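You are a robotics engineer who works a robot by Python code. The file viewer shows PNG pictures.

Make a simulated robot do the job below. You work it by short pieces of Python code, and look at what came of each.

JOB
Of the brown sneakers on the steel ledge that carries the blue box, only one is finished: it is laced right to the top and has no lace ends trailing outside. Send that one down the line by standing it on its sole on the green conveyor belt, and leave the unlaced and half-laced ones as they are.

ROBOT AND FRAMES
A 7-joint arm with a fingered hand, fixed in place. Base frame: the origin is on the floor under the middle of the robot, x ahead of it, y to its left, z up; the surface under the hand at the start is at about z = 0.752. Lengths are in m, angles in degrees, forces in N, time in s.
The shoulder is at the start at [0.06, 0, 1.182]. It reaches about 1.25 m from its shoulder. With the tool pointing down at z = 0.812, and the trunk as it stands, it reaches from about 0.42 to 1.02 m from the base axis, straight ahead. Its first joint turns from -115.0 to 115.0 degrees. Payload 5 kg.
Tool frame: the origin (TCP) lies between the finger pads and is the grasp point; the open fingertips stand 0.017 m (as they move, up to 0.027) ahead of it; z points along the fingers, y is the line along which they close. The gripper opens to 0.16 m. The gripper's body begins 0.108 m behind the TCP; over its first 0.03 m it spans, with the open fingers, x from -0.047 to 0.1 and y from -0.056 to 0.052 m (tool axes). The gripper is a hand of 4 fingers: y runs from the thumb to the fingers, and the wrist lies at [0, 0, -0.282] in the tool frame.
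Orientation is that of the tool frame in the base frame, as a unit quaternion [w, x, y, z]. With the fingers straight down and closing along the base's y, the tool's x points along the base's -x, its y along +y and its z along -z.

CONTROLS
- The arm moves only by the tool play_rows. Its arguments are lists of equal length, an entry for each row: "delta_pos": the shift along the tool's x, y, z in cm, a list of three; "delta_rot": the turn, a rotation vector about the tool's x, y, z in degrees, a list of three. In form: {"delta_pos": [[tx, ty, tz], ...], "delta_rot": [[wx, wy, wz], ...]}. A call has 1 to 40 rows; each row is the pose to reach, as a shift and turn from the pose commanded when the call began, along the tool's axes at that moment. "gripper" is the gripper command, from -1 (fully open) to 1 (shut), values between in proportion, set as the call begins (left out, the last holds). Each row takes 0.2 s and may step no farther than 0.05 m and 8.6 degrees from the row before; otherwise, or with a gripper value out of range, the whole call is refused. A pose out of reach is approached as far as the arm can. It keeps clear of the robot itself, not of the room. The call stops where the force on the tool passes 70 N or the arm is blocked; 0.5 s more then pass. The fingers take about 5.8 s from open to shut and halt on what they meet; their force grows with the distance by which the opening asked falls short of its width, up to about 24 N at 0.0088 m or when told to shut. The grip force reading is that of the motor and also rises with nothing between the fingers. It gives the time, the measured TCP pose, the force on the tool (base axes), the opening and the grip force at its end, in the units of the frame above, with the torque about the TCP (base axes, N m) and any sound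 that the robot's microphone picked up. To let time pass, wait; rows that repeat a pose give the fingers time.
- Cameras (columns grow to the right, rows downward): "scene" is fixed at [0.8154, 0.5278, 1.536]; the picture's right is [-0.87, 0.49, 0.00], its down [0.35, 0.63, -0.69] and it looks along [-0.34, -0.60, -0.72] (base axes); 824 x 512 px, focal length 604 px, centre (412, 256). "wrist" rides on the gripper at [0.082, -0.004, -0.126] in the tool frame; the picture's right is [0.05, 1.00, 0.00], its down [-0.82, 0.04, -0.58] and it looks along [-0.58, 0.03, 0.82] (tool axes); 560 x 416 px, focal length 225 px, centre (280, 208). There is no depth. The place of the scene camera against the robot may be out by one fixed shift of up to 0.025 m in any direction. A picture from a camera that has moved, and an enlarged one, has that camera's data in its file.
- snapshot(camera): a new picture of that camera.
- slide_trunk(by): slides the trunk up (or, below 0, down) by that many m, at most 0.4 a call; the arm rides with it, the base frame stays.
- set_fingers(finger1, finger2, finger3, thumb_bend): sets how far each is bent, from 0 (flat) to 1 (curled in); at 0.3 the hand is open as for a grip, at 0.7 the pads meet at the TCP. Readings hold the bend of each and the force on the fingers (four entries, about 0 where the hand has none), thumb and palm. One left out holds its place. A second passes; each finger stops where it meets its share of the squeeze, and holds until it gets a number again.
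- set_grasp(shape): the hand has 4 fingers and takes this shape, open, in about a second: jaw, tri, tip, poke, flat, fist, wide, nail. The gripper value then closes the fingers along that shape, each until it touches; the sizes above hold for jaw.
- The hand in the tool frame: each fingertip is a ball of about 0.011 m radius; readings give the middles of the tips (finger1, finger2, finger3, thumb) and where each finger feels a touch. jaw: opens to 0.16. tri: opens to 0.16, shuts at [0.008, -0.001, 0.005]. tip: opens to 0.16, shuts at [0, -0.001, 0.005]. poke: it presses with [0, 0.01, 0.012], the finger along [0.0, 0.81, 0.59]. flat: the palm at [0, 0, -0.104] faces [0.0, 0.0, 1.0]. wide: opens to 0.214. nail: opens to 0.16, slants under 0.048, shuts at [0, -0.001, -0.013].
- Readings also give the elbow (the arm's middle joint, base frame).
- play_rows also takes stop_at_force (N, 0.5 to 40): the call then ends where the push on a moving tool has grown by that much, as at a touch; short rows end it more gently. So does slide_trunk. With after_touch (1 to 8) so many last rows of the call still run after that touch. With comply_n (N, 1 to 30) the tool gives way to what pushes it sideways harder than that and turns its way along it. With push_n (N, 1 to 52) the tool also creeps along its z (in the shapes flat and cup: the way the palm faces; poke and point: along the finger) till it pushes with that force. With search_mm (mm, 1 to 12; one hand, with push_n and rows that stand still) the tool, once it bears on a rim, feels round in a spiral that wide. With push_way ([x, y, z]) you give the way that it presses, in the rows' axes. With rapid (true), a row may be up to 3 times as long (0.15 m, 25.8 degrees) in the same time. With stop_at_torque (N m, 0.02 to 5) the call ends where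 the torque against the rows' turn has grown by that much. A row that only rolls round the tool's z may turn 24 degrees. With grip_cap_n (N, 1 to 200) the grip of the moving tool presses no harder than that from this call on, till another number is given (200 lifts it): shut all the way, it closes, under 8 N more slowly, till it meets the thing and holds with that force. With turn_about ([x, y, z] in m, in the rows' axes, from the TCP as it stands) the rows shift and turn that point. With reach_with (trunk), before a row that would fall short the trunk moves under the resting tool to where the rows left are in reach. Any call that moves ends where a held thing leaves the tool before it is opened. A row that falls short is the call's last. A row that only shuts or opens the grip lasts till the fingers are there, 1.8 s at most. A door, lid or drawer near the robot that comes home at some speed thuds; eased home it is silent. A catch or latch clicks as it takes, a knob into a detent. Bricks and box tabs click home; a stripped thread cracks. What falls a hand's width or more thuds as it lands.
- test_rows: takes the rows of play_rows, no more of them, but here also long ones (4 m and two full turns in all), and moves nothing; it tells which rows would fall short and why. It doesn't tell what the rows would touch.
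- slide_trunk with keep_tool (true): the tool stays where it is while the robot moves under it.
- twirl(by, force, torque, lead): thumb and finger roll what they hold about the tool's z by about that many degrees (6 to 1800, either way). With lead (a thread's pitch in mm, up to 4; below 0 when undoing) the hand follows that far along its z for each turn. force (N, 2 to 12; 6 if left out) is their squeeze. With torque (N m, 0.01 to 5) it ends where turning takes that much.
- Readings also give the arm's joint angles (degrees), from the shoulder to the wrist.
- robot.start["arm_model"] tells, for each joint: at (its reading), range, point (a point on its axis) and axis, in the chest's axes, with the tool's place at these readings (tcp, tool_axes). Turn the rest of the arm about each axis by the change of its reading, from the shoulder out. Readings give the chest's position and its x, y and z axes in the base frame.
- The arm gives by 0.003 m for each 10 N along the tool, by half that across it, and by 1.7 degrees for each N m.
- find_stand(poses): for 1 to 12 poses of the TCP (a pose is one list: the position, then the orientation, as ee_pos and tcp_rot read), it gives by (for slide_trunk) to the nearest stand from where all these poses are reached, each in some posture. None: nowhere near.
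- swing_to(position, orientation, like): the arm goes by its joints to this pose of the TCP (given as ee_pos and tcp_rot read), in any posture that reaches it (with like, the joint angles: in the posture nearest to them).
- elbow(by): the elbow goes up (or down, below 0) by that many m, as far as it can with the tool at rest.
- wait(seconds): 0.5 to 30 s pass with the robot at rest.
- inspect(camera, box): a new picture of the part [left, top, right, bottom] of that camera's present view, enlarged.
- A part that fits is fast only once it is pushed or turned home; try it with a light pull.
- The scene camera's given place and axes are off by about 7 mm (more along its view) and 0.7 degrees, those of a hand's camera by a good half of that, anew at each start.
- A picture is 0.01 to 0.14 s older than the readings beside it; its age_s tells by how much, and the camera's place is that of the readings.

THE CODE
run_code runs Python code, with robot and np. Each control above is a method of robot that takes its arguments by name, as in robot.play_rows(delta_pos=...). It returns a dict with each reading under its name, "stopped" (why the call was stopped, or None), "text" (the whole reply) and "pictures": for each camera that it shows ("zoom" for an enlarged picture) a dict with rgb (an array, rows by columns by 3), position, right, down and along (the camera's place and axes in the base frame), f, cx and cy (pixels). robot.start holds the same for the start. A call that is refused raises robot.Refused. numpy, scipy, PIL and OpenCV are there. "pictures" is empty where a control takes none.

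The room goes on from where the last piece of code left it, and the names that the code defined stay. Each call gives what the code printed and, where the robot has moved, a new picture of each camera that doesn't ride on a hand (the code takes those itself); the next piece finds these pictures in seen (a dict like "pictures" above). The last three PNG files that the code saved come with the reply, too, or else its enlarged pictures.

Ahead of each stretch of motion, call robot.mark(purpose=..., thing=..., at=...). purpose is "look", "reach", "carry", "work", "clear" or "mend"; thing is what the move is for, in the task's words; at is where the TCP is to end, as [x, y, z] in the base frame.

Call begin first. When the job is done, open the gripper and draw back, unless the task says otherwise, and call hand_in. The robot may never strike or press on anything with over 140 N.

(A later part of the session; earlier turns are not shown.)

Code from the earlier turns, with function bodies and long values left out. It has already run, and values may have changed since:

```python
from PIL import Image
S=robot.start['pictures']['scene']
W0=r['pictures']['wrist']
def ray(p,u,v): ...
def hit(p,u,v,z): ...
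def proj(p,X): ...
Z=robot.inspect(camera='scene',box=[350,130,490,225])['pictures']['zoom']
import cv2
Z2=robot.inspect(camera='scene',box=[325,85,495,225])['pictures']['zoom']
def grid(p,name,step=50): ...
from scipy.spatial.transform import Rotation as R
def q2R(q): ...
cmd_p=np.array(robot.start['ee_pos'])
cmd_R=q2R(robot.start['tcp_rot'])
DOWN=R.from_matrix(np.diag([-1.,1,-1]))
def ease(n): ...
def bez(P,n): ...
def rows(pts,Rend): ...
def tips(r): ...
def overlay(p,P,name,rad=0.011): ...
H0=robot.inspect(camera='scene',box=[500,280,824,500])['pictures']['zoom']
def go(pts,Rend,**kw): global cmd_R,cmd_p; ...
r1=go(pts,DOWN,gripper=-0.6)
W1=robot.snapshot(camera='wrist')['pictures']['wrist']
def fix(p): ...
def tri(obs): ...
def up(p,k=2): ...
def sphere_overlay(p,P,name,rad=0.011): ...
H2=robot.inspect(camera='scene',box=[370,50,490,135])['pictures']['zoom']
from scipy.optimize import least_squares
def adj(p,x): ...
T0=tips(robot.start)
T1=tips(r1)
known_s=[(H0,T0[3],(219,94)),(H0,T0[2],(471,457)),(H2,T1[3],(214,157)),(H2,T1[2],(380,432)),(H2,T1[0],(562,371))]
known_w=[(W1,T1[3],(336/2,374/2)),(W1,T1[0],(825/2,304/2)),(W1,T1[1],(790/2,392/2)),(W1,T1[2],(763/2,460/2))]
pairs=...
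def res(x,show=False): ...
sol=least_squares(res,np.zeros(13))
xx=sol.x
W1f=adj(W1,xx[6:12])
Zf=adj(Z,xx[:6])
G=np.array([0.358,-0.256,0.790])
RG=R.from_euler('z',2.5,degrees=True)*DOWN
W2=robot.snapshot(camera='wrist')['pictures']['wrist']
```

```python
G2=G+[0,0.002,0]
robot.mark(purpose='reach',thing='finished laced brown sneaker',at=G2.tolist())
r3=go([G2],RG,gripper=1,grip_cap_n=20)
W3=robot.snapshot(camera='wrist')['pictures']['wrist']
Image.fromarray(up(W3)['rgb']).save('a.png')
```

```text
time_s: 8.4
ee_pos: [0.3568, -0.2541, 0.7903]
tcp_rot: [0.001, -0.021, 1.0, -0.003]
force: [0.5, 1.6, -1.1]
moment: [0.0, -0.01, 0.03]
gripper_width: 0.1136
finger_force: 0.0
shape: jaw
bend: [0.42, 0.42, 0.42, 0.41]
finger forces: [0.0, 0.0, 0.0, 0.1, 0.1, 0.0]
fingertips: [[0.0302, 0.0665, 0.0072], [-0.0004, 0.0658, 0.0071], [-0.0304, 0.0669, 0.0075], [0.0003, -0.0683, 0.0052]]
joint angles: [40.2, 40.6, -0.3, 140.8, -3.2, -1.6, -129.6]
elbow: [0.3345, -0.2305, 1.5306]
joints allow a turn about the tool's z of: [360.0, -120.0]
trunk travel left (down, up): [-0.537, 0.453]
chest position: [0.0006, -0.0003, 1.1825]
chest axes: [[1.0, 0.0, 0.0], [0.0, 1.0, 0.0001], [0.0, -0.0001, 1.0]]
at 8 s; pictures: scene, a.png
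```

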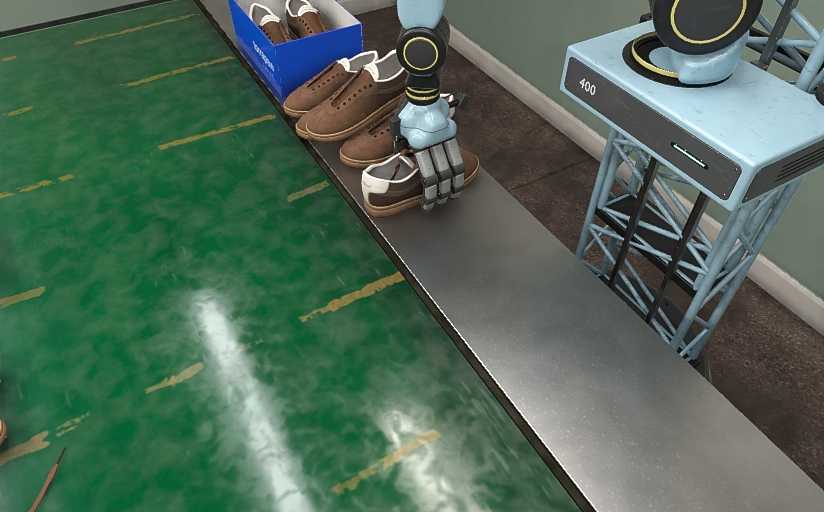

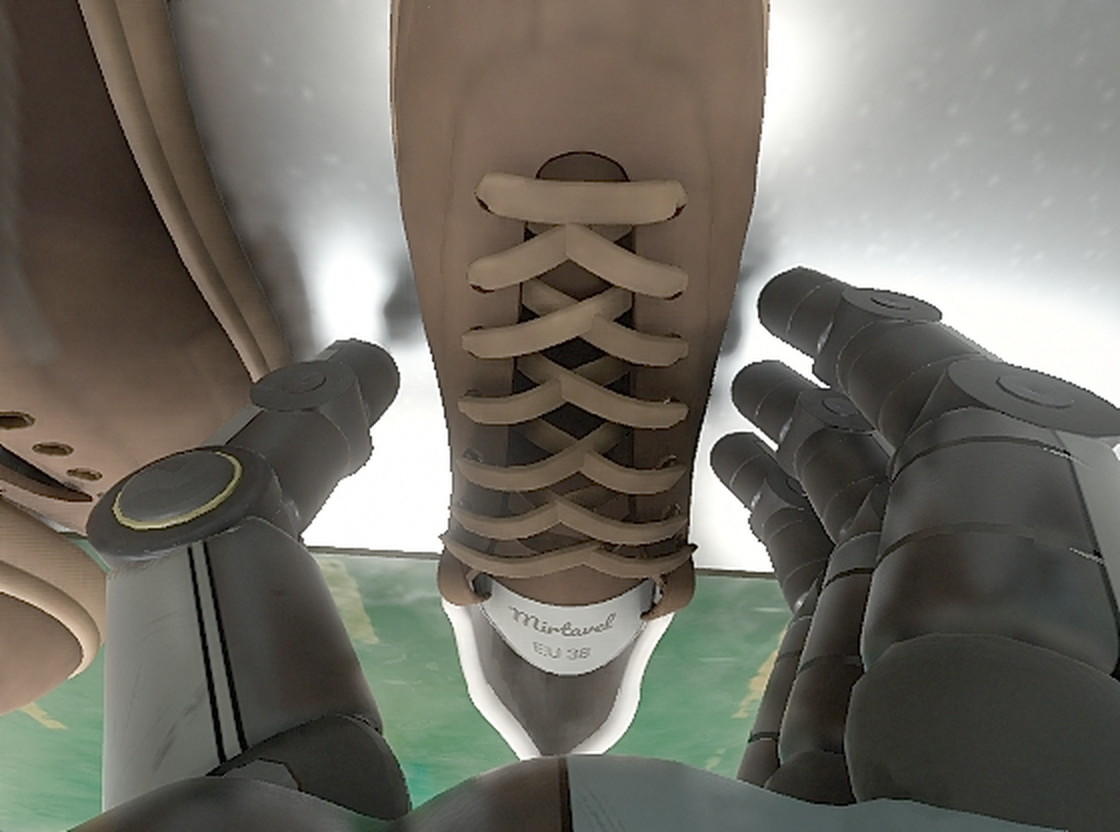

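```python
r3=go([G2],RG,gripper=1)
W3=robot.snapshot(camera='wrist')['pictures']['wrist']
Image.fromarray(up(W3)['rgb']).save('a.png')
```

```text
time_s: 11.0
ee_pos: [0.3569, -0.2541, 0.7898]
tcp_rot: [0.001, -0.021, 1.0, -0.003]
force: [0.4, -0.5, 0.0]
mean force: [0.07, -0.15, 0.06]
moment: [0.01, 0.01, 0.03]
gripper_width: 0.0749
finger_force: 19.7
shape: jaw
bend: [0.49, 0.5, 0.52, 0.52]
finger forces: [6.4, 5.8, 7.0, 0.0, 18.7, 0.0]
fingertips: [[0.0298, 0.0533, 0.006], [0.0001, 0.0503, 0.0058], [-0.0298, 0.047, 0.0059], [-0.0004, -0.0476, 0.0032]]
touch: [[0.0313, 0.0451, 0.0068], [0.001, 0.0417, 0.0062], [-0.0299, 0.0393, 0.0054], [0.0022, -0.0391, 0.0047]]
joint angles: [40.3, 40.6, -0.2, 140.7, -3.2, -1.6, -129.6]
elbow: [0.3312, -0.2326, 1.5326]
joints allow a turn about the tool's z of: [360.0, -120.0]
trunk travel left (down, up): [-0.537, 0.453]
chest position: [0.0006, -0.0003, 1.1825]
chest axes: [[1.0, 0.0, -0.0001], [0.0, 1.0, 0.0001], [0.0001, -0.0001, 1.0]]
at 11 s; pictures: scene, a.png
```

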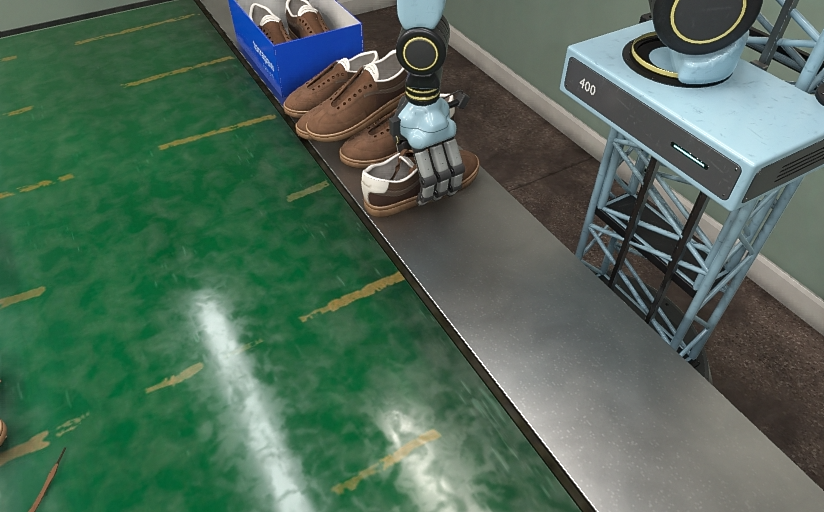

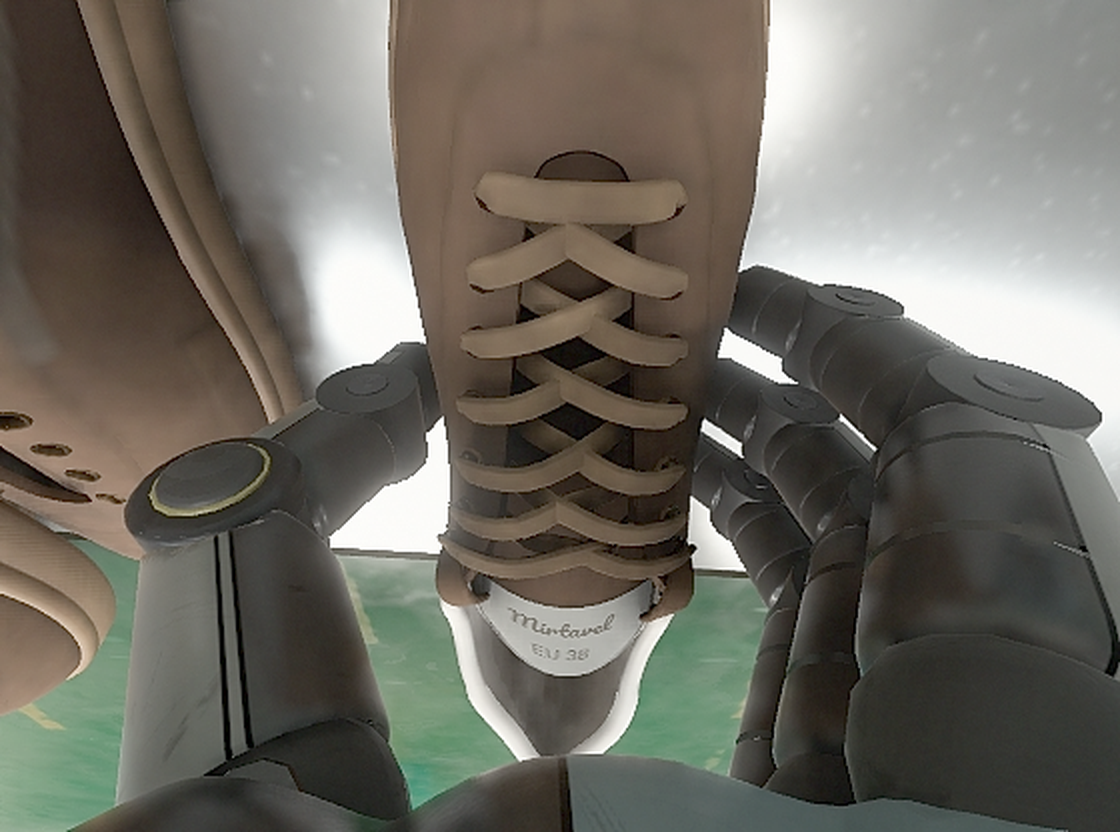

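```python
P=np.array([0.76,-0.235,0.806])
pts=bez([cmd_p,cmd_p+[0,0,0.09],cmd_p+[0,0,0.11],[P[0],P[1],0.90],[P[0],P[1],0.88],P],24)
print(np.linalg.norm(np.diff(pts,axis=0),axis=1).max(), pts[:,2].max())
t=robot.test_rows(**rows(pts,RG))['text']; print(t)
if 'every row is in reach' in t:
    robot.mark(purpose='carry',thing='finished laced brown sneaker',at=[P[0],P[1],0.79])
    r4=go(pts,RG)
    W4=robot.snapshot(camera='wrist')['pictures']['wrist']
    Image.fromarray(up(W4)['rgb']).save('a.png')
    Image.fromarray(robot.inspect(camera='scene',box=[70,170,310,330])['pictures']['zoom']['rgb']).save('b.png')
```

```text
0.03266944824257953 0.887321106606082
every row is in reach
fingertips at the last pose, as now bent (base frame): [[0.726, -0.183, 0.799], [0.756, -0.185, 0.799], [0.787, -0.187, 0.799], [0.761, -0.283, 0.801]]
time_s: 16.1
ee_pos: [0.7591, -0.2349, 0.8056]
tcp_rot: [0.001, -0.021, 1.0, -0.003]
force: [0.1, 0.4, -1.9]
moment: [0.05, 0.01, 0.03]
gripper_width: 0.0749
finger_force: 20.1
shape: jaw
bend: [0.49, 0.5, 0.52, 0.52]
finger forces: [6.0, 6.1, 7.3, 0.1, 18.9, 0.0]
fingertips: [[0.0298, 0.0533, 0.006], [0.0001, 0.0503, 0.0058], [-0.0298, 0.047, 0.0059], [-0.0004, -0.0476, 0.0032]]
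touch: [[0.0304, 0.0447, 0.0075], [0.0009, 0.0425, 0.006], [-0.0294, 0.0391, 0.0062], [0.0017, -0.0386, 0.0056]]
joint angles: [17.0, 54.8, -2.2, 89.4, 2.8, 35.7, -112.9]
elbow: [0.4743, -0.1288, 1.4343]
joints allow a turn about the tool's z of: [330.0, -100.0]
trunk travel left (down, up): [-0.537, 0.453]
chest position: [0.0008, -0.0003, 1.1825]
chest axes: [[1.0, 0.0, -0.0003], [0.0, 1.0, 0.0001], [0.0003, -0.0001, 1.0]]
at 16 s; pictures: scene, a.png, b.png
```

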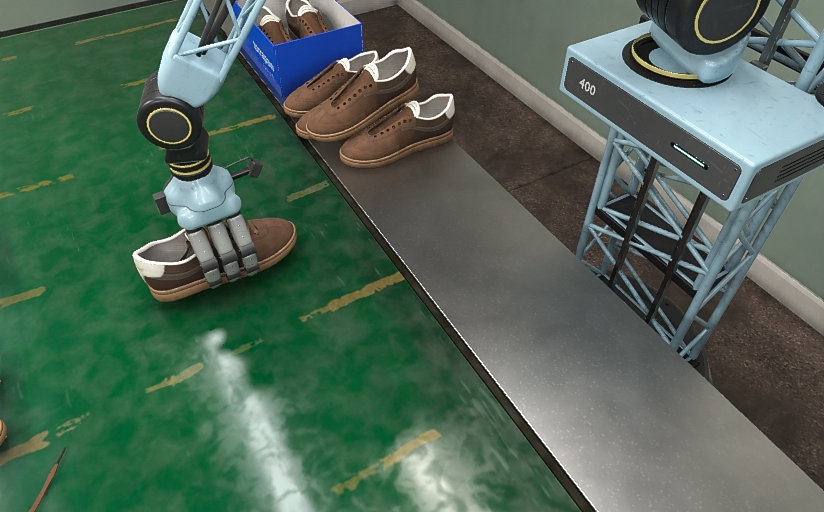

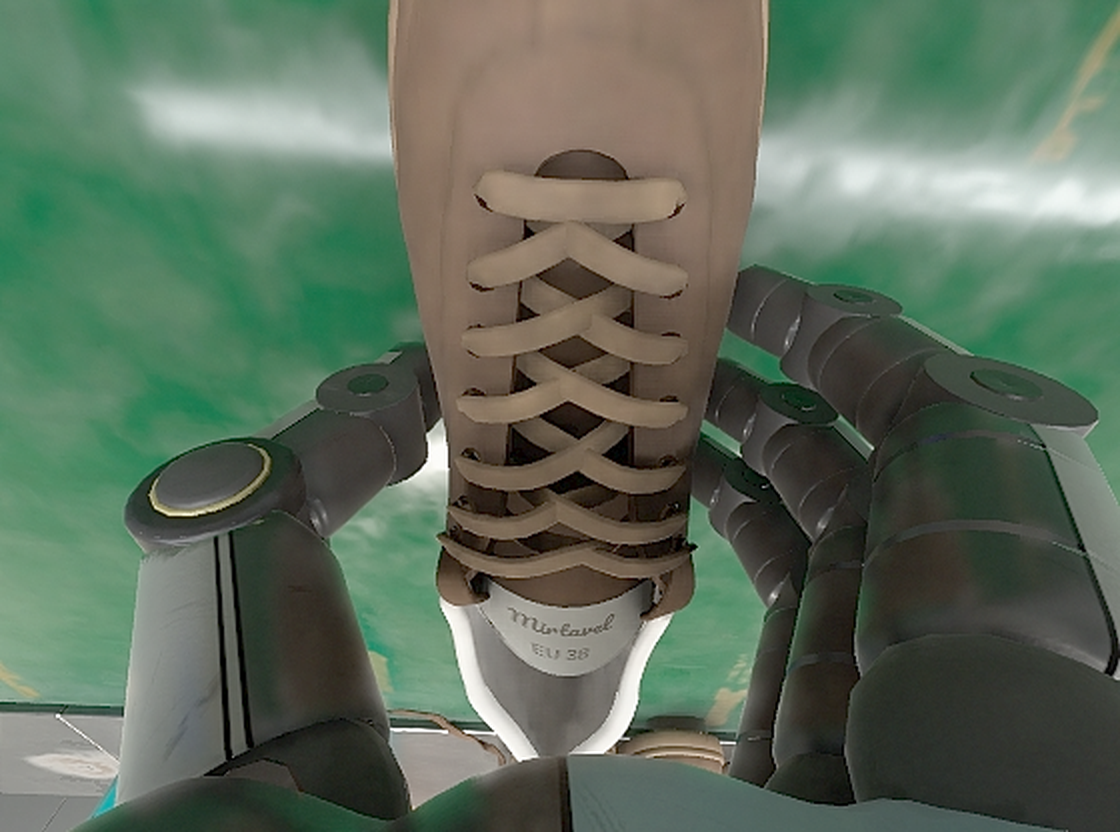

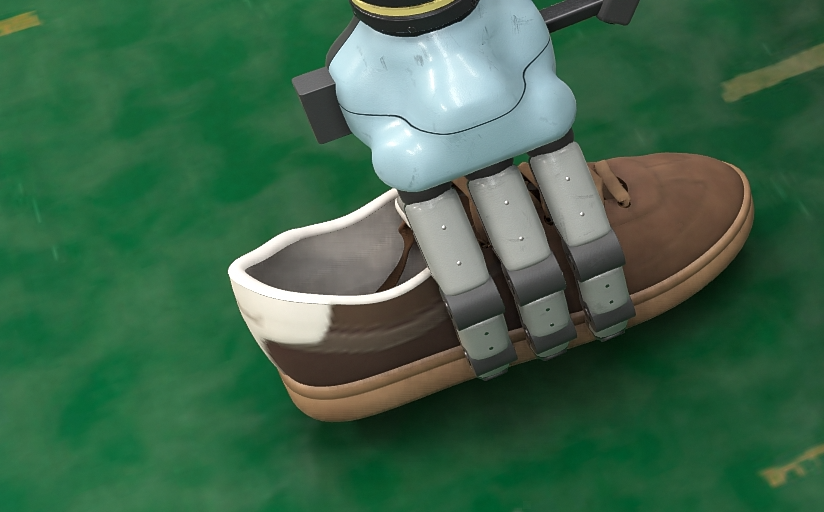

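```python
robot.mark(purpose='carry',thing='finished laced brown sneaker',at=[P[0],P[1],0.79])
r5=go([P-[0,0,0.003*k] for k in range(1,10)],RG,stop_at_force=3)
```

```text
time_s: 18.6
ee_pos: [0.7596, -0.2346, 0.7829]
tcp_rot: [0.001, -0.021, 1.0, -0.002]
force: [0.0, -1.0, -2.5]
moment: [0.01, -0.02, 0.01]
gripper_width: 0.0749
finger_force: 19.6
shape: jaw
bend: [0.49, 0.5, 0.52, 0.52]
finger forces: [6.1, 6.2, 7.3, 0.0, 18.9, 0.1]
fingertips: [[0.0298, 0.0533, 0.006], [0.0001, 0.0503, 0.0058], [-0.0298, 0.047, 0.0059], [-0.0004, -0.0476, 0.0032]]
touch: [[0.0312, 0.045, 0.0076], [0.0016, 0.0421, 0.0061], [-0.0307, 0.0383, 0.0053], [0.0028, -0.0394, 0.0053]]
joint angles: [17.3, 56.7, -1.9, 89.0, 2.6, 34.2, -112.8]
elbow: [0.4819, -0.1322, 1.4219]
joints allow a turn about the tool's z of: [330.0, -100.0]
trunk travel left (down, up): [-0.537, 0.453]
chest position: [0.0008, -0.0003, 1.1824]
chest axes: [[1.0, 0.0, -0.0002], [0.0, 1.0, 0.0001], [0.0002, -0.0001, 1.0]]
stopped in row 9: the force on the tool changed by as much as was asked; the commanded pose now lies on the row's line, as far along as the tool got
at 19 s; pictures: scene
```

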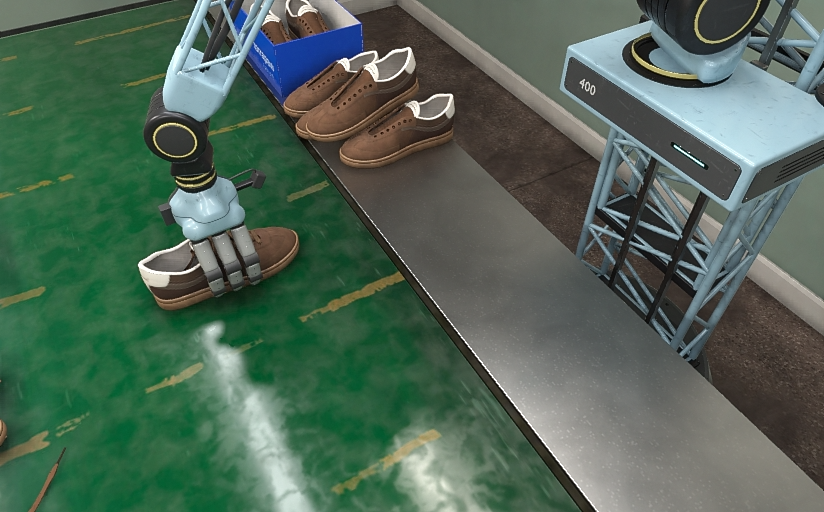

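```python
Image.fromarray(robot.inspect(camera='scene',box=[120,205,320,330])['pictures']['zoom']['rgb']).save('b.png')
W5=robot.snapshot(camera='wrist')['pictures']['wrist']
Image.fromarray(up(W5)['rgb']).save('a.png')
```

```text
at 19 s; pictures: b.png, a.png
```

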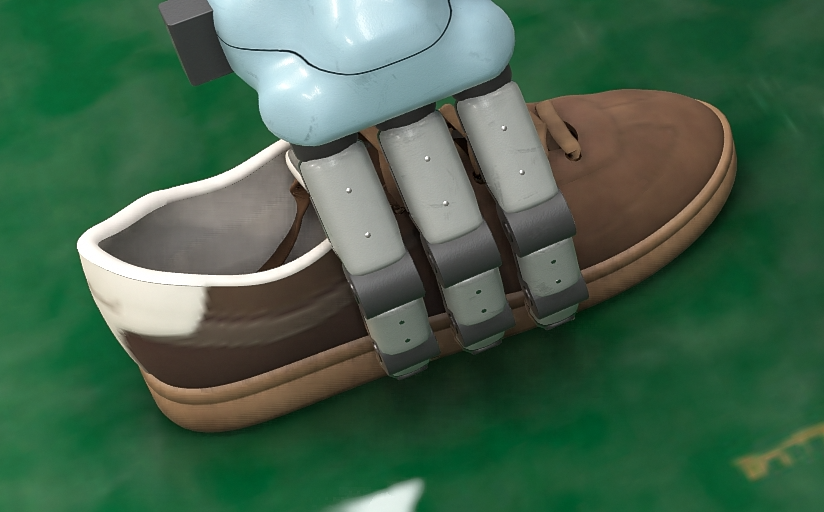

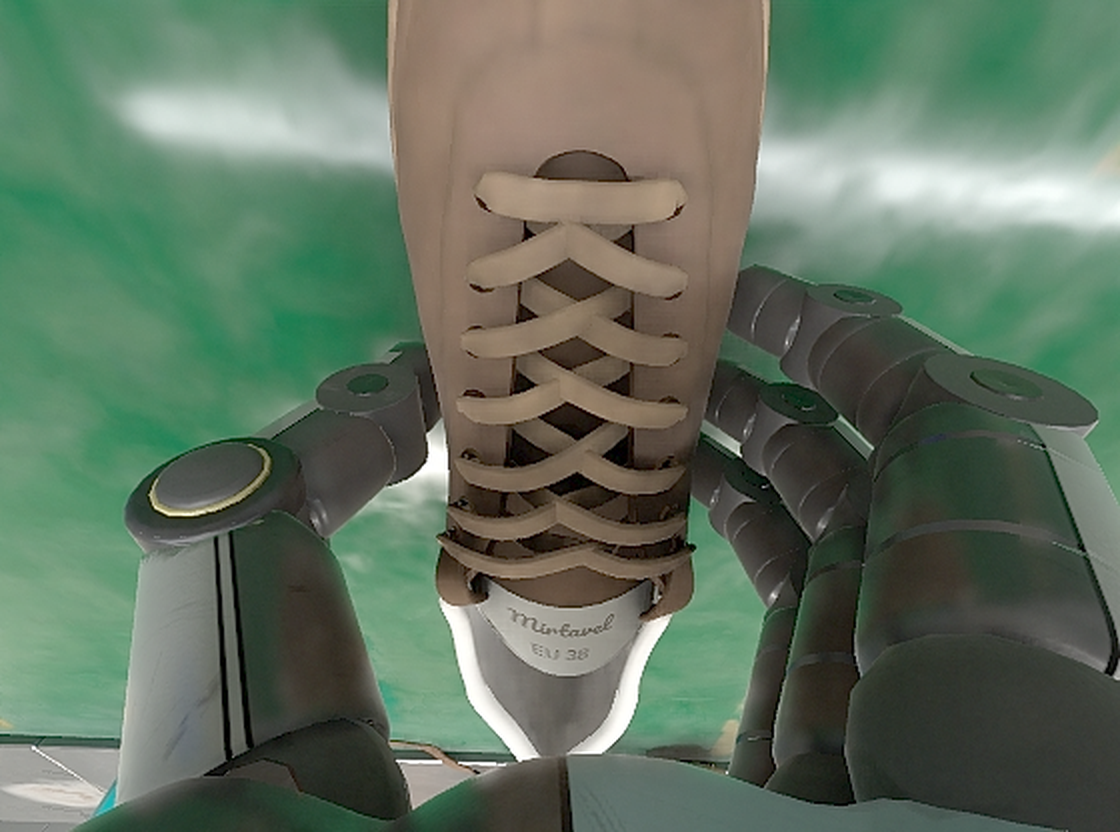

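```python
U=cmd_p+[0,0,0.2]
robot.mark(purpose='clear',thing='finished laced brown sneaker',at=U.tolist())
r6=robot.play_rows(delta_pos=[[0,0,0]],delta_rot=[[0,0,0]],gripper=-1); print(r6['text'])
if r6['gripper_width']>0.11:
    r7=go(bez([cmd_p,U],10),cmd_R)
Image.fromarray(robot.inspect(camera='scene',box=[120,205,320,330])['pictures']['zoom']['rgb']).save('b.png')
Image.fromarray(up(robot.snapshot(camera='wrist')['pictures']['wrist'])['rgb']).save('a.png')
Image.fromarray(robot.inspect(camera='scene',box=[260,20,500,230])['pictures']['zoom']['rgb']).save('c.png')
```

```text
time_s: 20.9
ee_pos: [0.7588, -0.2361, 0.7825]
tcp_rot: [0.001, -0.021, 1.0, -0.003]
force: [-0.3, -0.2, -0.8]
mean force: [0.0, 0.04, -0.5]
moment: [0.04, 0.02, -0.01]
gripper_width: 0.1598
finger_force: 0.1
shape: jaw
bend: [0.3, 0.3, 0.3, 0.29]
finger forces: [0.0, 0.0, 0.1, 0.0, 0.0, 0.0]
fingertips: [[0.0303, 0.0909, 0.0063], [0.001, 0.0898, 0.006], [-0.0299, 0.0899, 0.0065], [-0.0005, -0.0929, 0.0033]]
joint angles: [17.2, 56.7, -1.9, 89.0, 2.6, 34.1, -112.8]
elbow: [0.4827, -0.1326, 1.4204]
joints allow a turn about the tool's z of: [330.0, -100.0]
trunk travel left (down, up): [-0.537, 0.453]
chest position: [0.0006, -0.0002, 1.1824]
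chest axes: [[1.0, 0.0, -0.0001], [0.0, 1.0, 0.0], [0.0001, 0.0, 1.0]]
time_s: 23.3
ee_pos: [0.7603, -0.236, 0.9816]
tcp_rot: [-0.001, -0.02, 1.0, 0.0]
force: [-0.4, -0.5, 1.5]
moment: [0.0, 0.01, -0.01]
gripper_width: 0.1598
finger_force: 0.1
shape: jaw
bend: [0.3, 0.3, 0.3, 0.27]
finger forces: [0.0, 0.0, 0.0, 0.1, 0.0, 0.0]
fingertips: [[0.0303, 0.0909, 0.0063], [0.001, 0.0898, 0.006], [-0.0299, 0.0899, 0.0065], [-0.0005, -0.0929, 0.0033]]
joint angles: [17.3, 41.1, -1.9, 89.6, 1.6, 49.4, -112.2]
elbow: [0.4024, -0.1098, 1.5315]
joints allow a turn about the tool's z of: [330.0, -100.0]
trunk travel left (down, up): [-0.537, 0.453]
chest position: [0.0004, -0.0001, 1.1827]
chest axes: [[1.0, 0.0, 0.0001], [0.0, 1.0, -0.0001], [-0.0001, 0.0001, 1.0]]
at 23 s; pictures: scene, b.png, a.png, c.png
```

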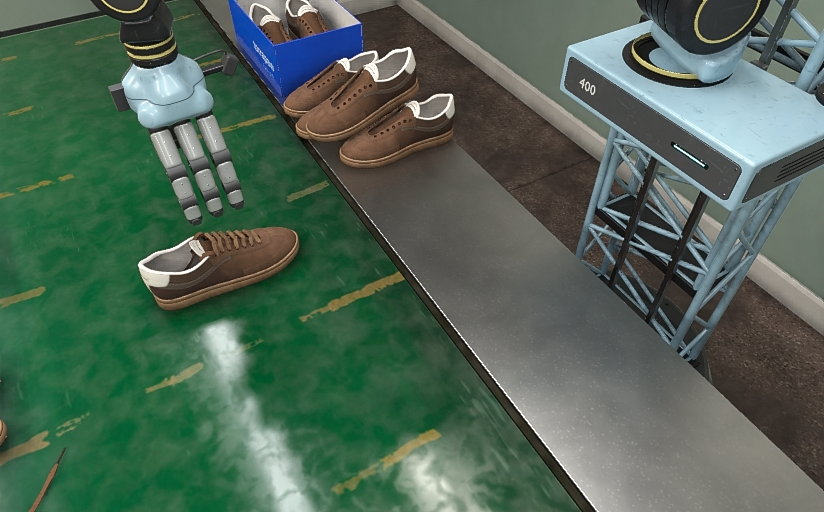

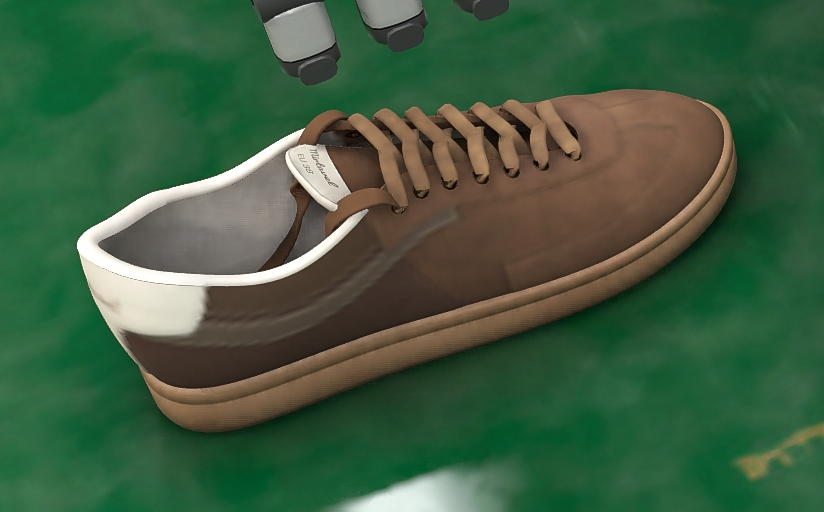

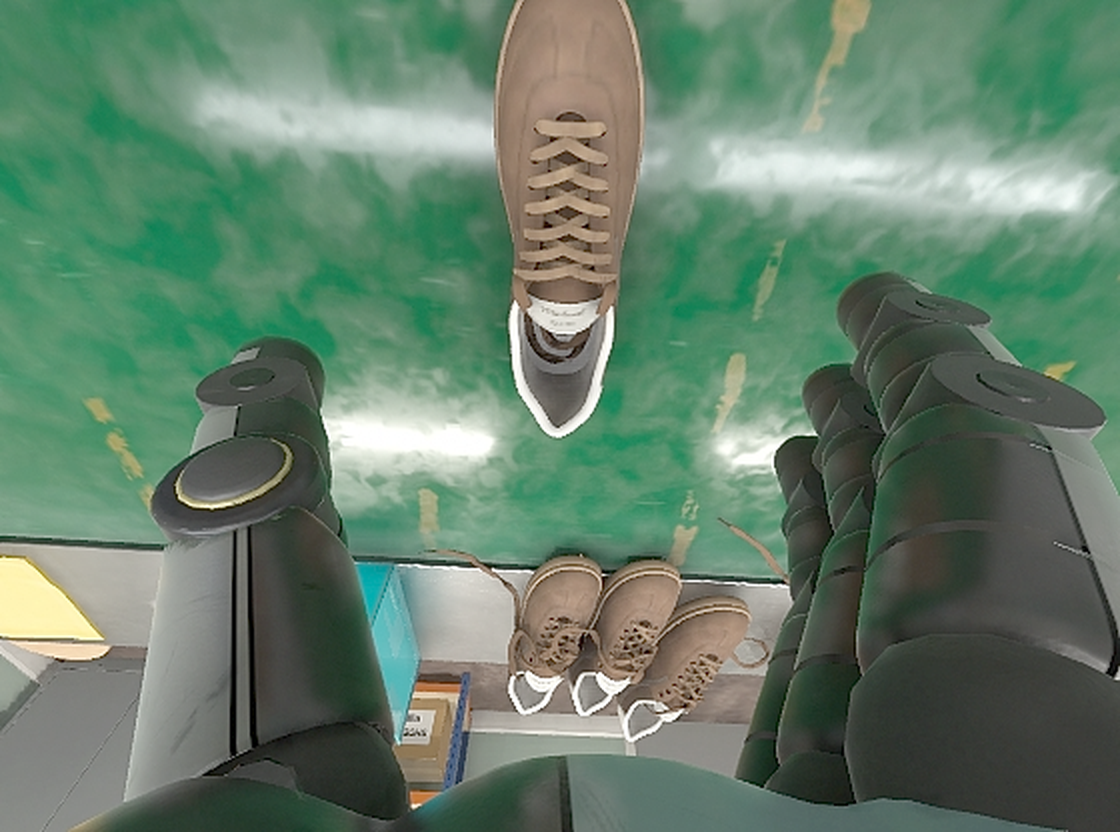

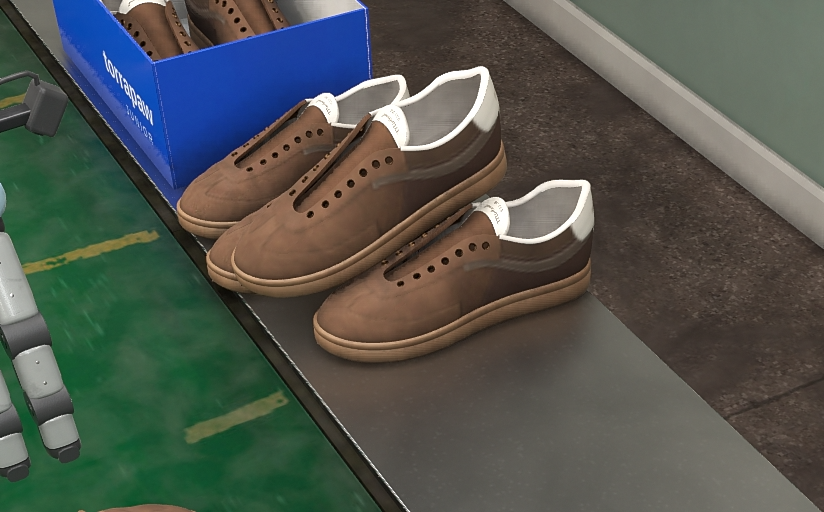

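Request:
hand_in()

```text
Handed in.
```

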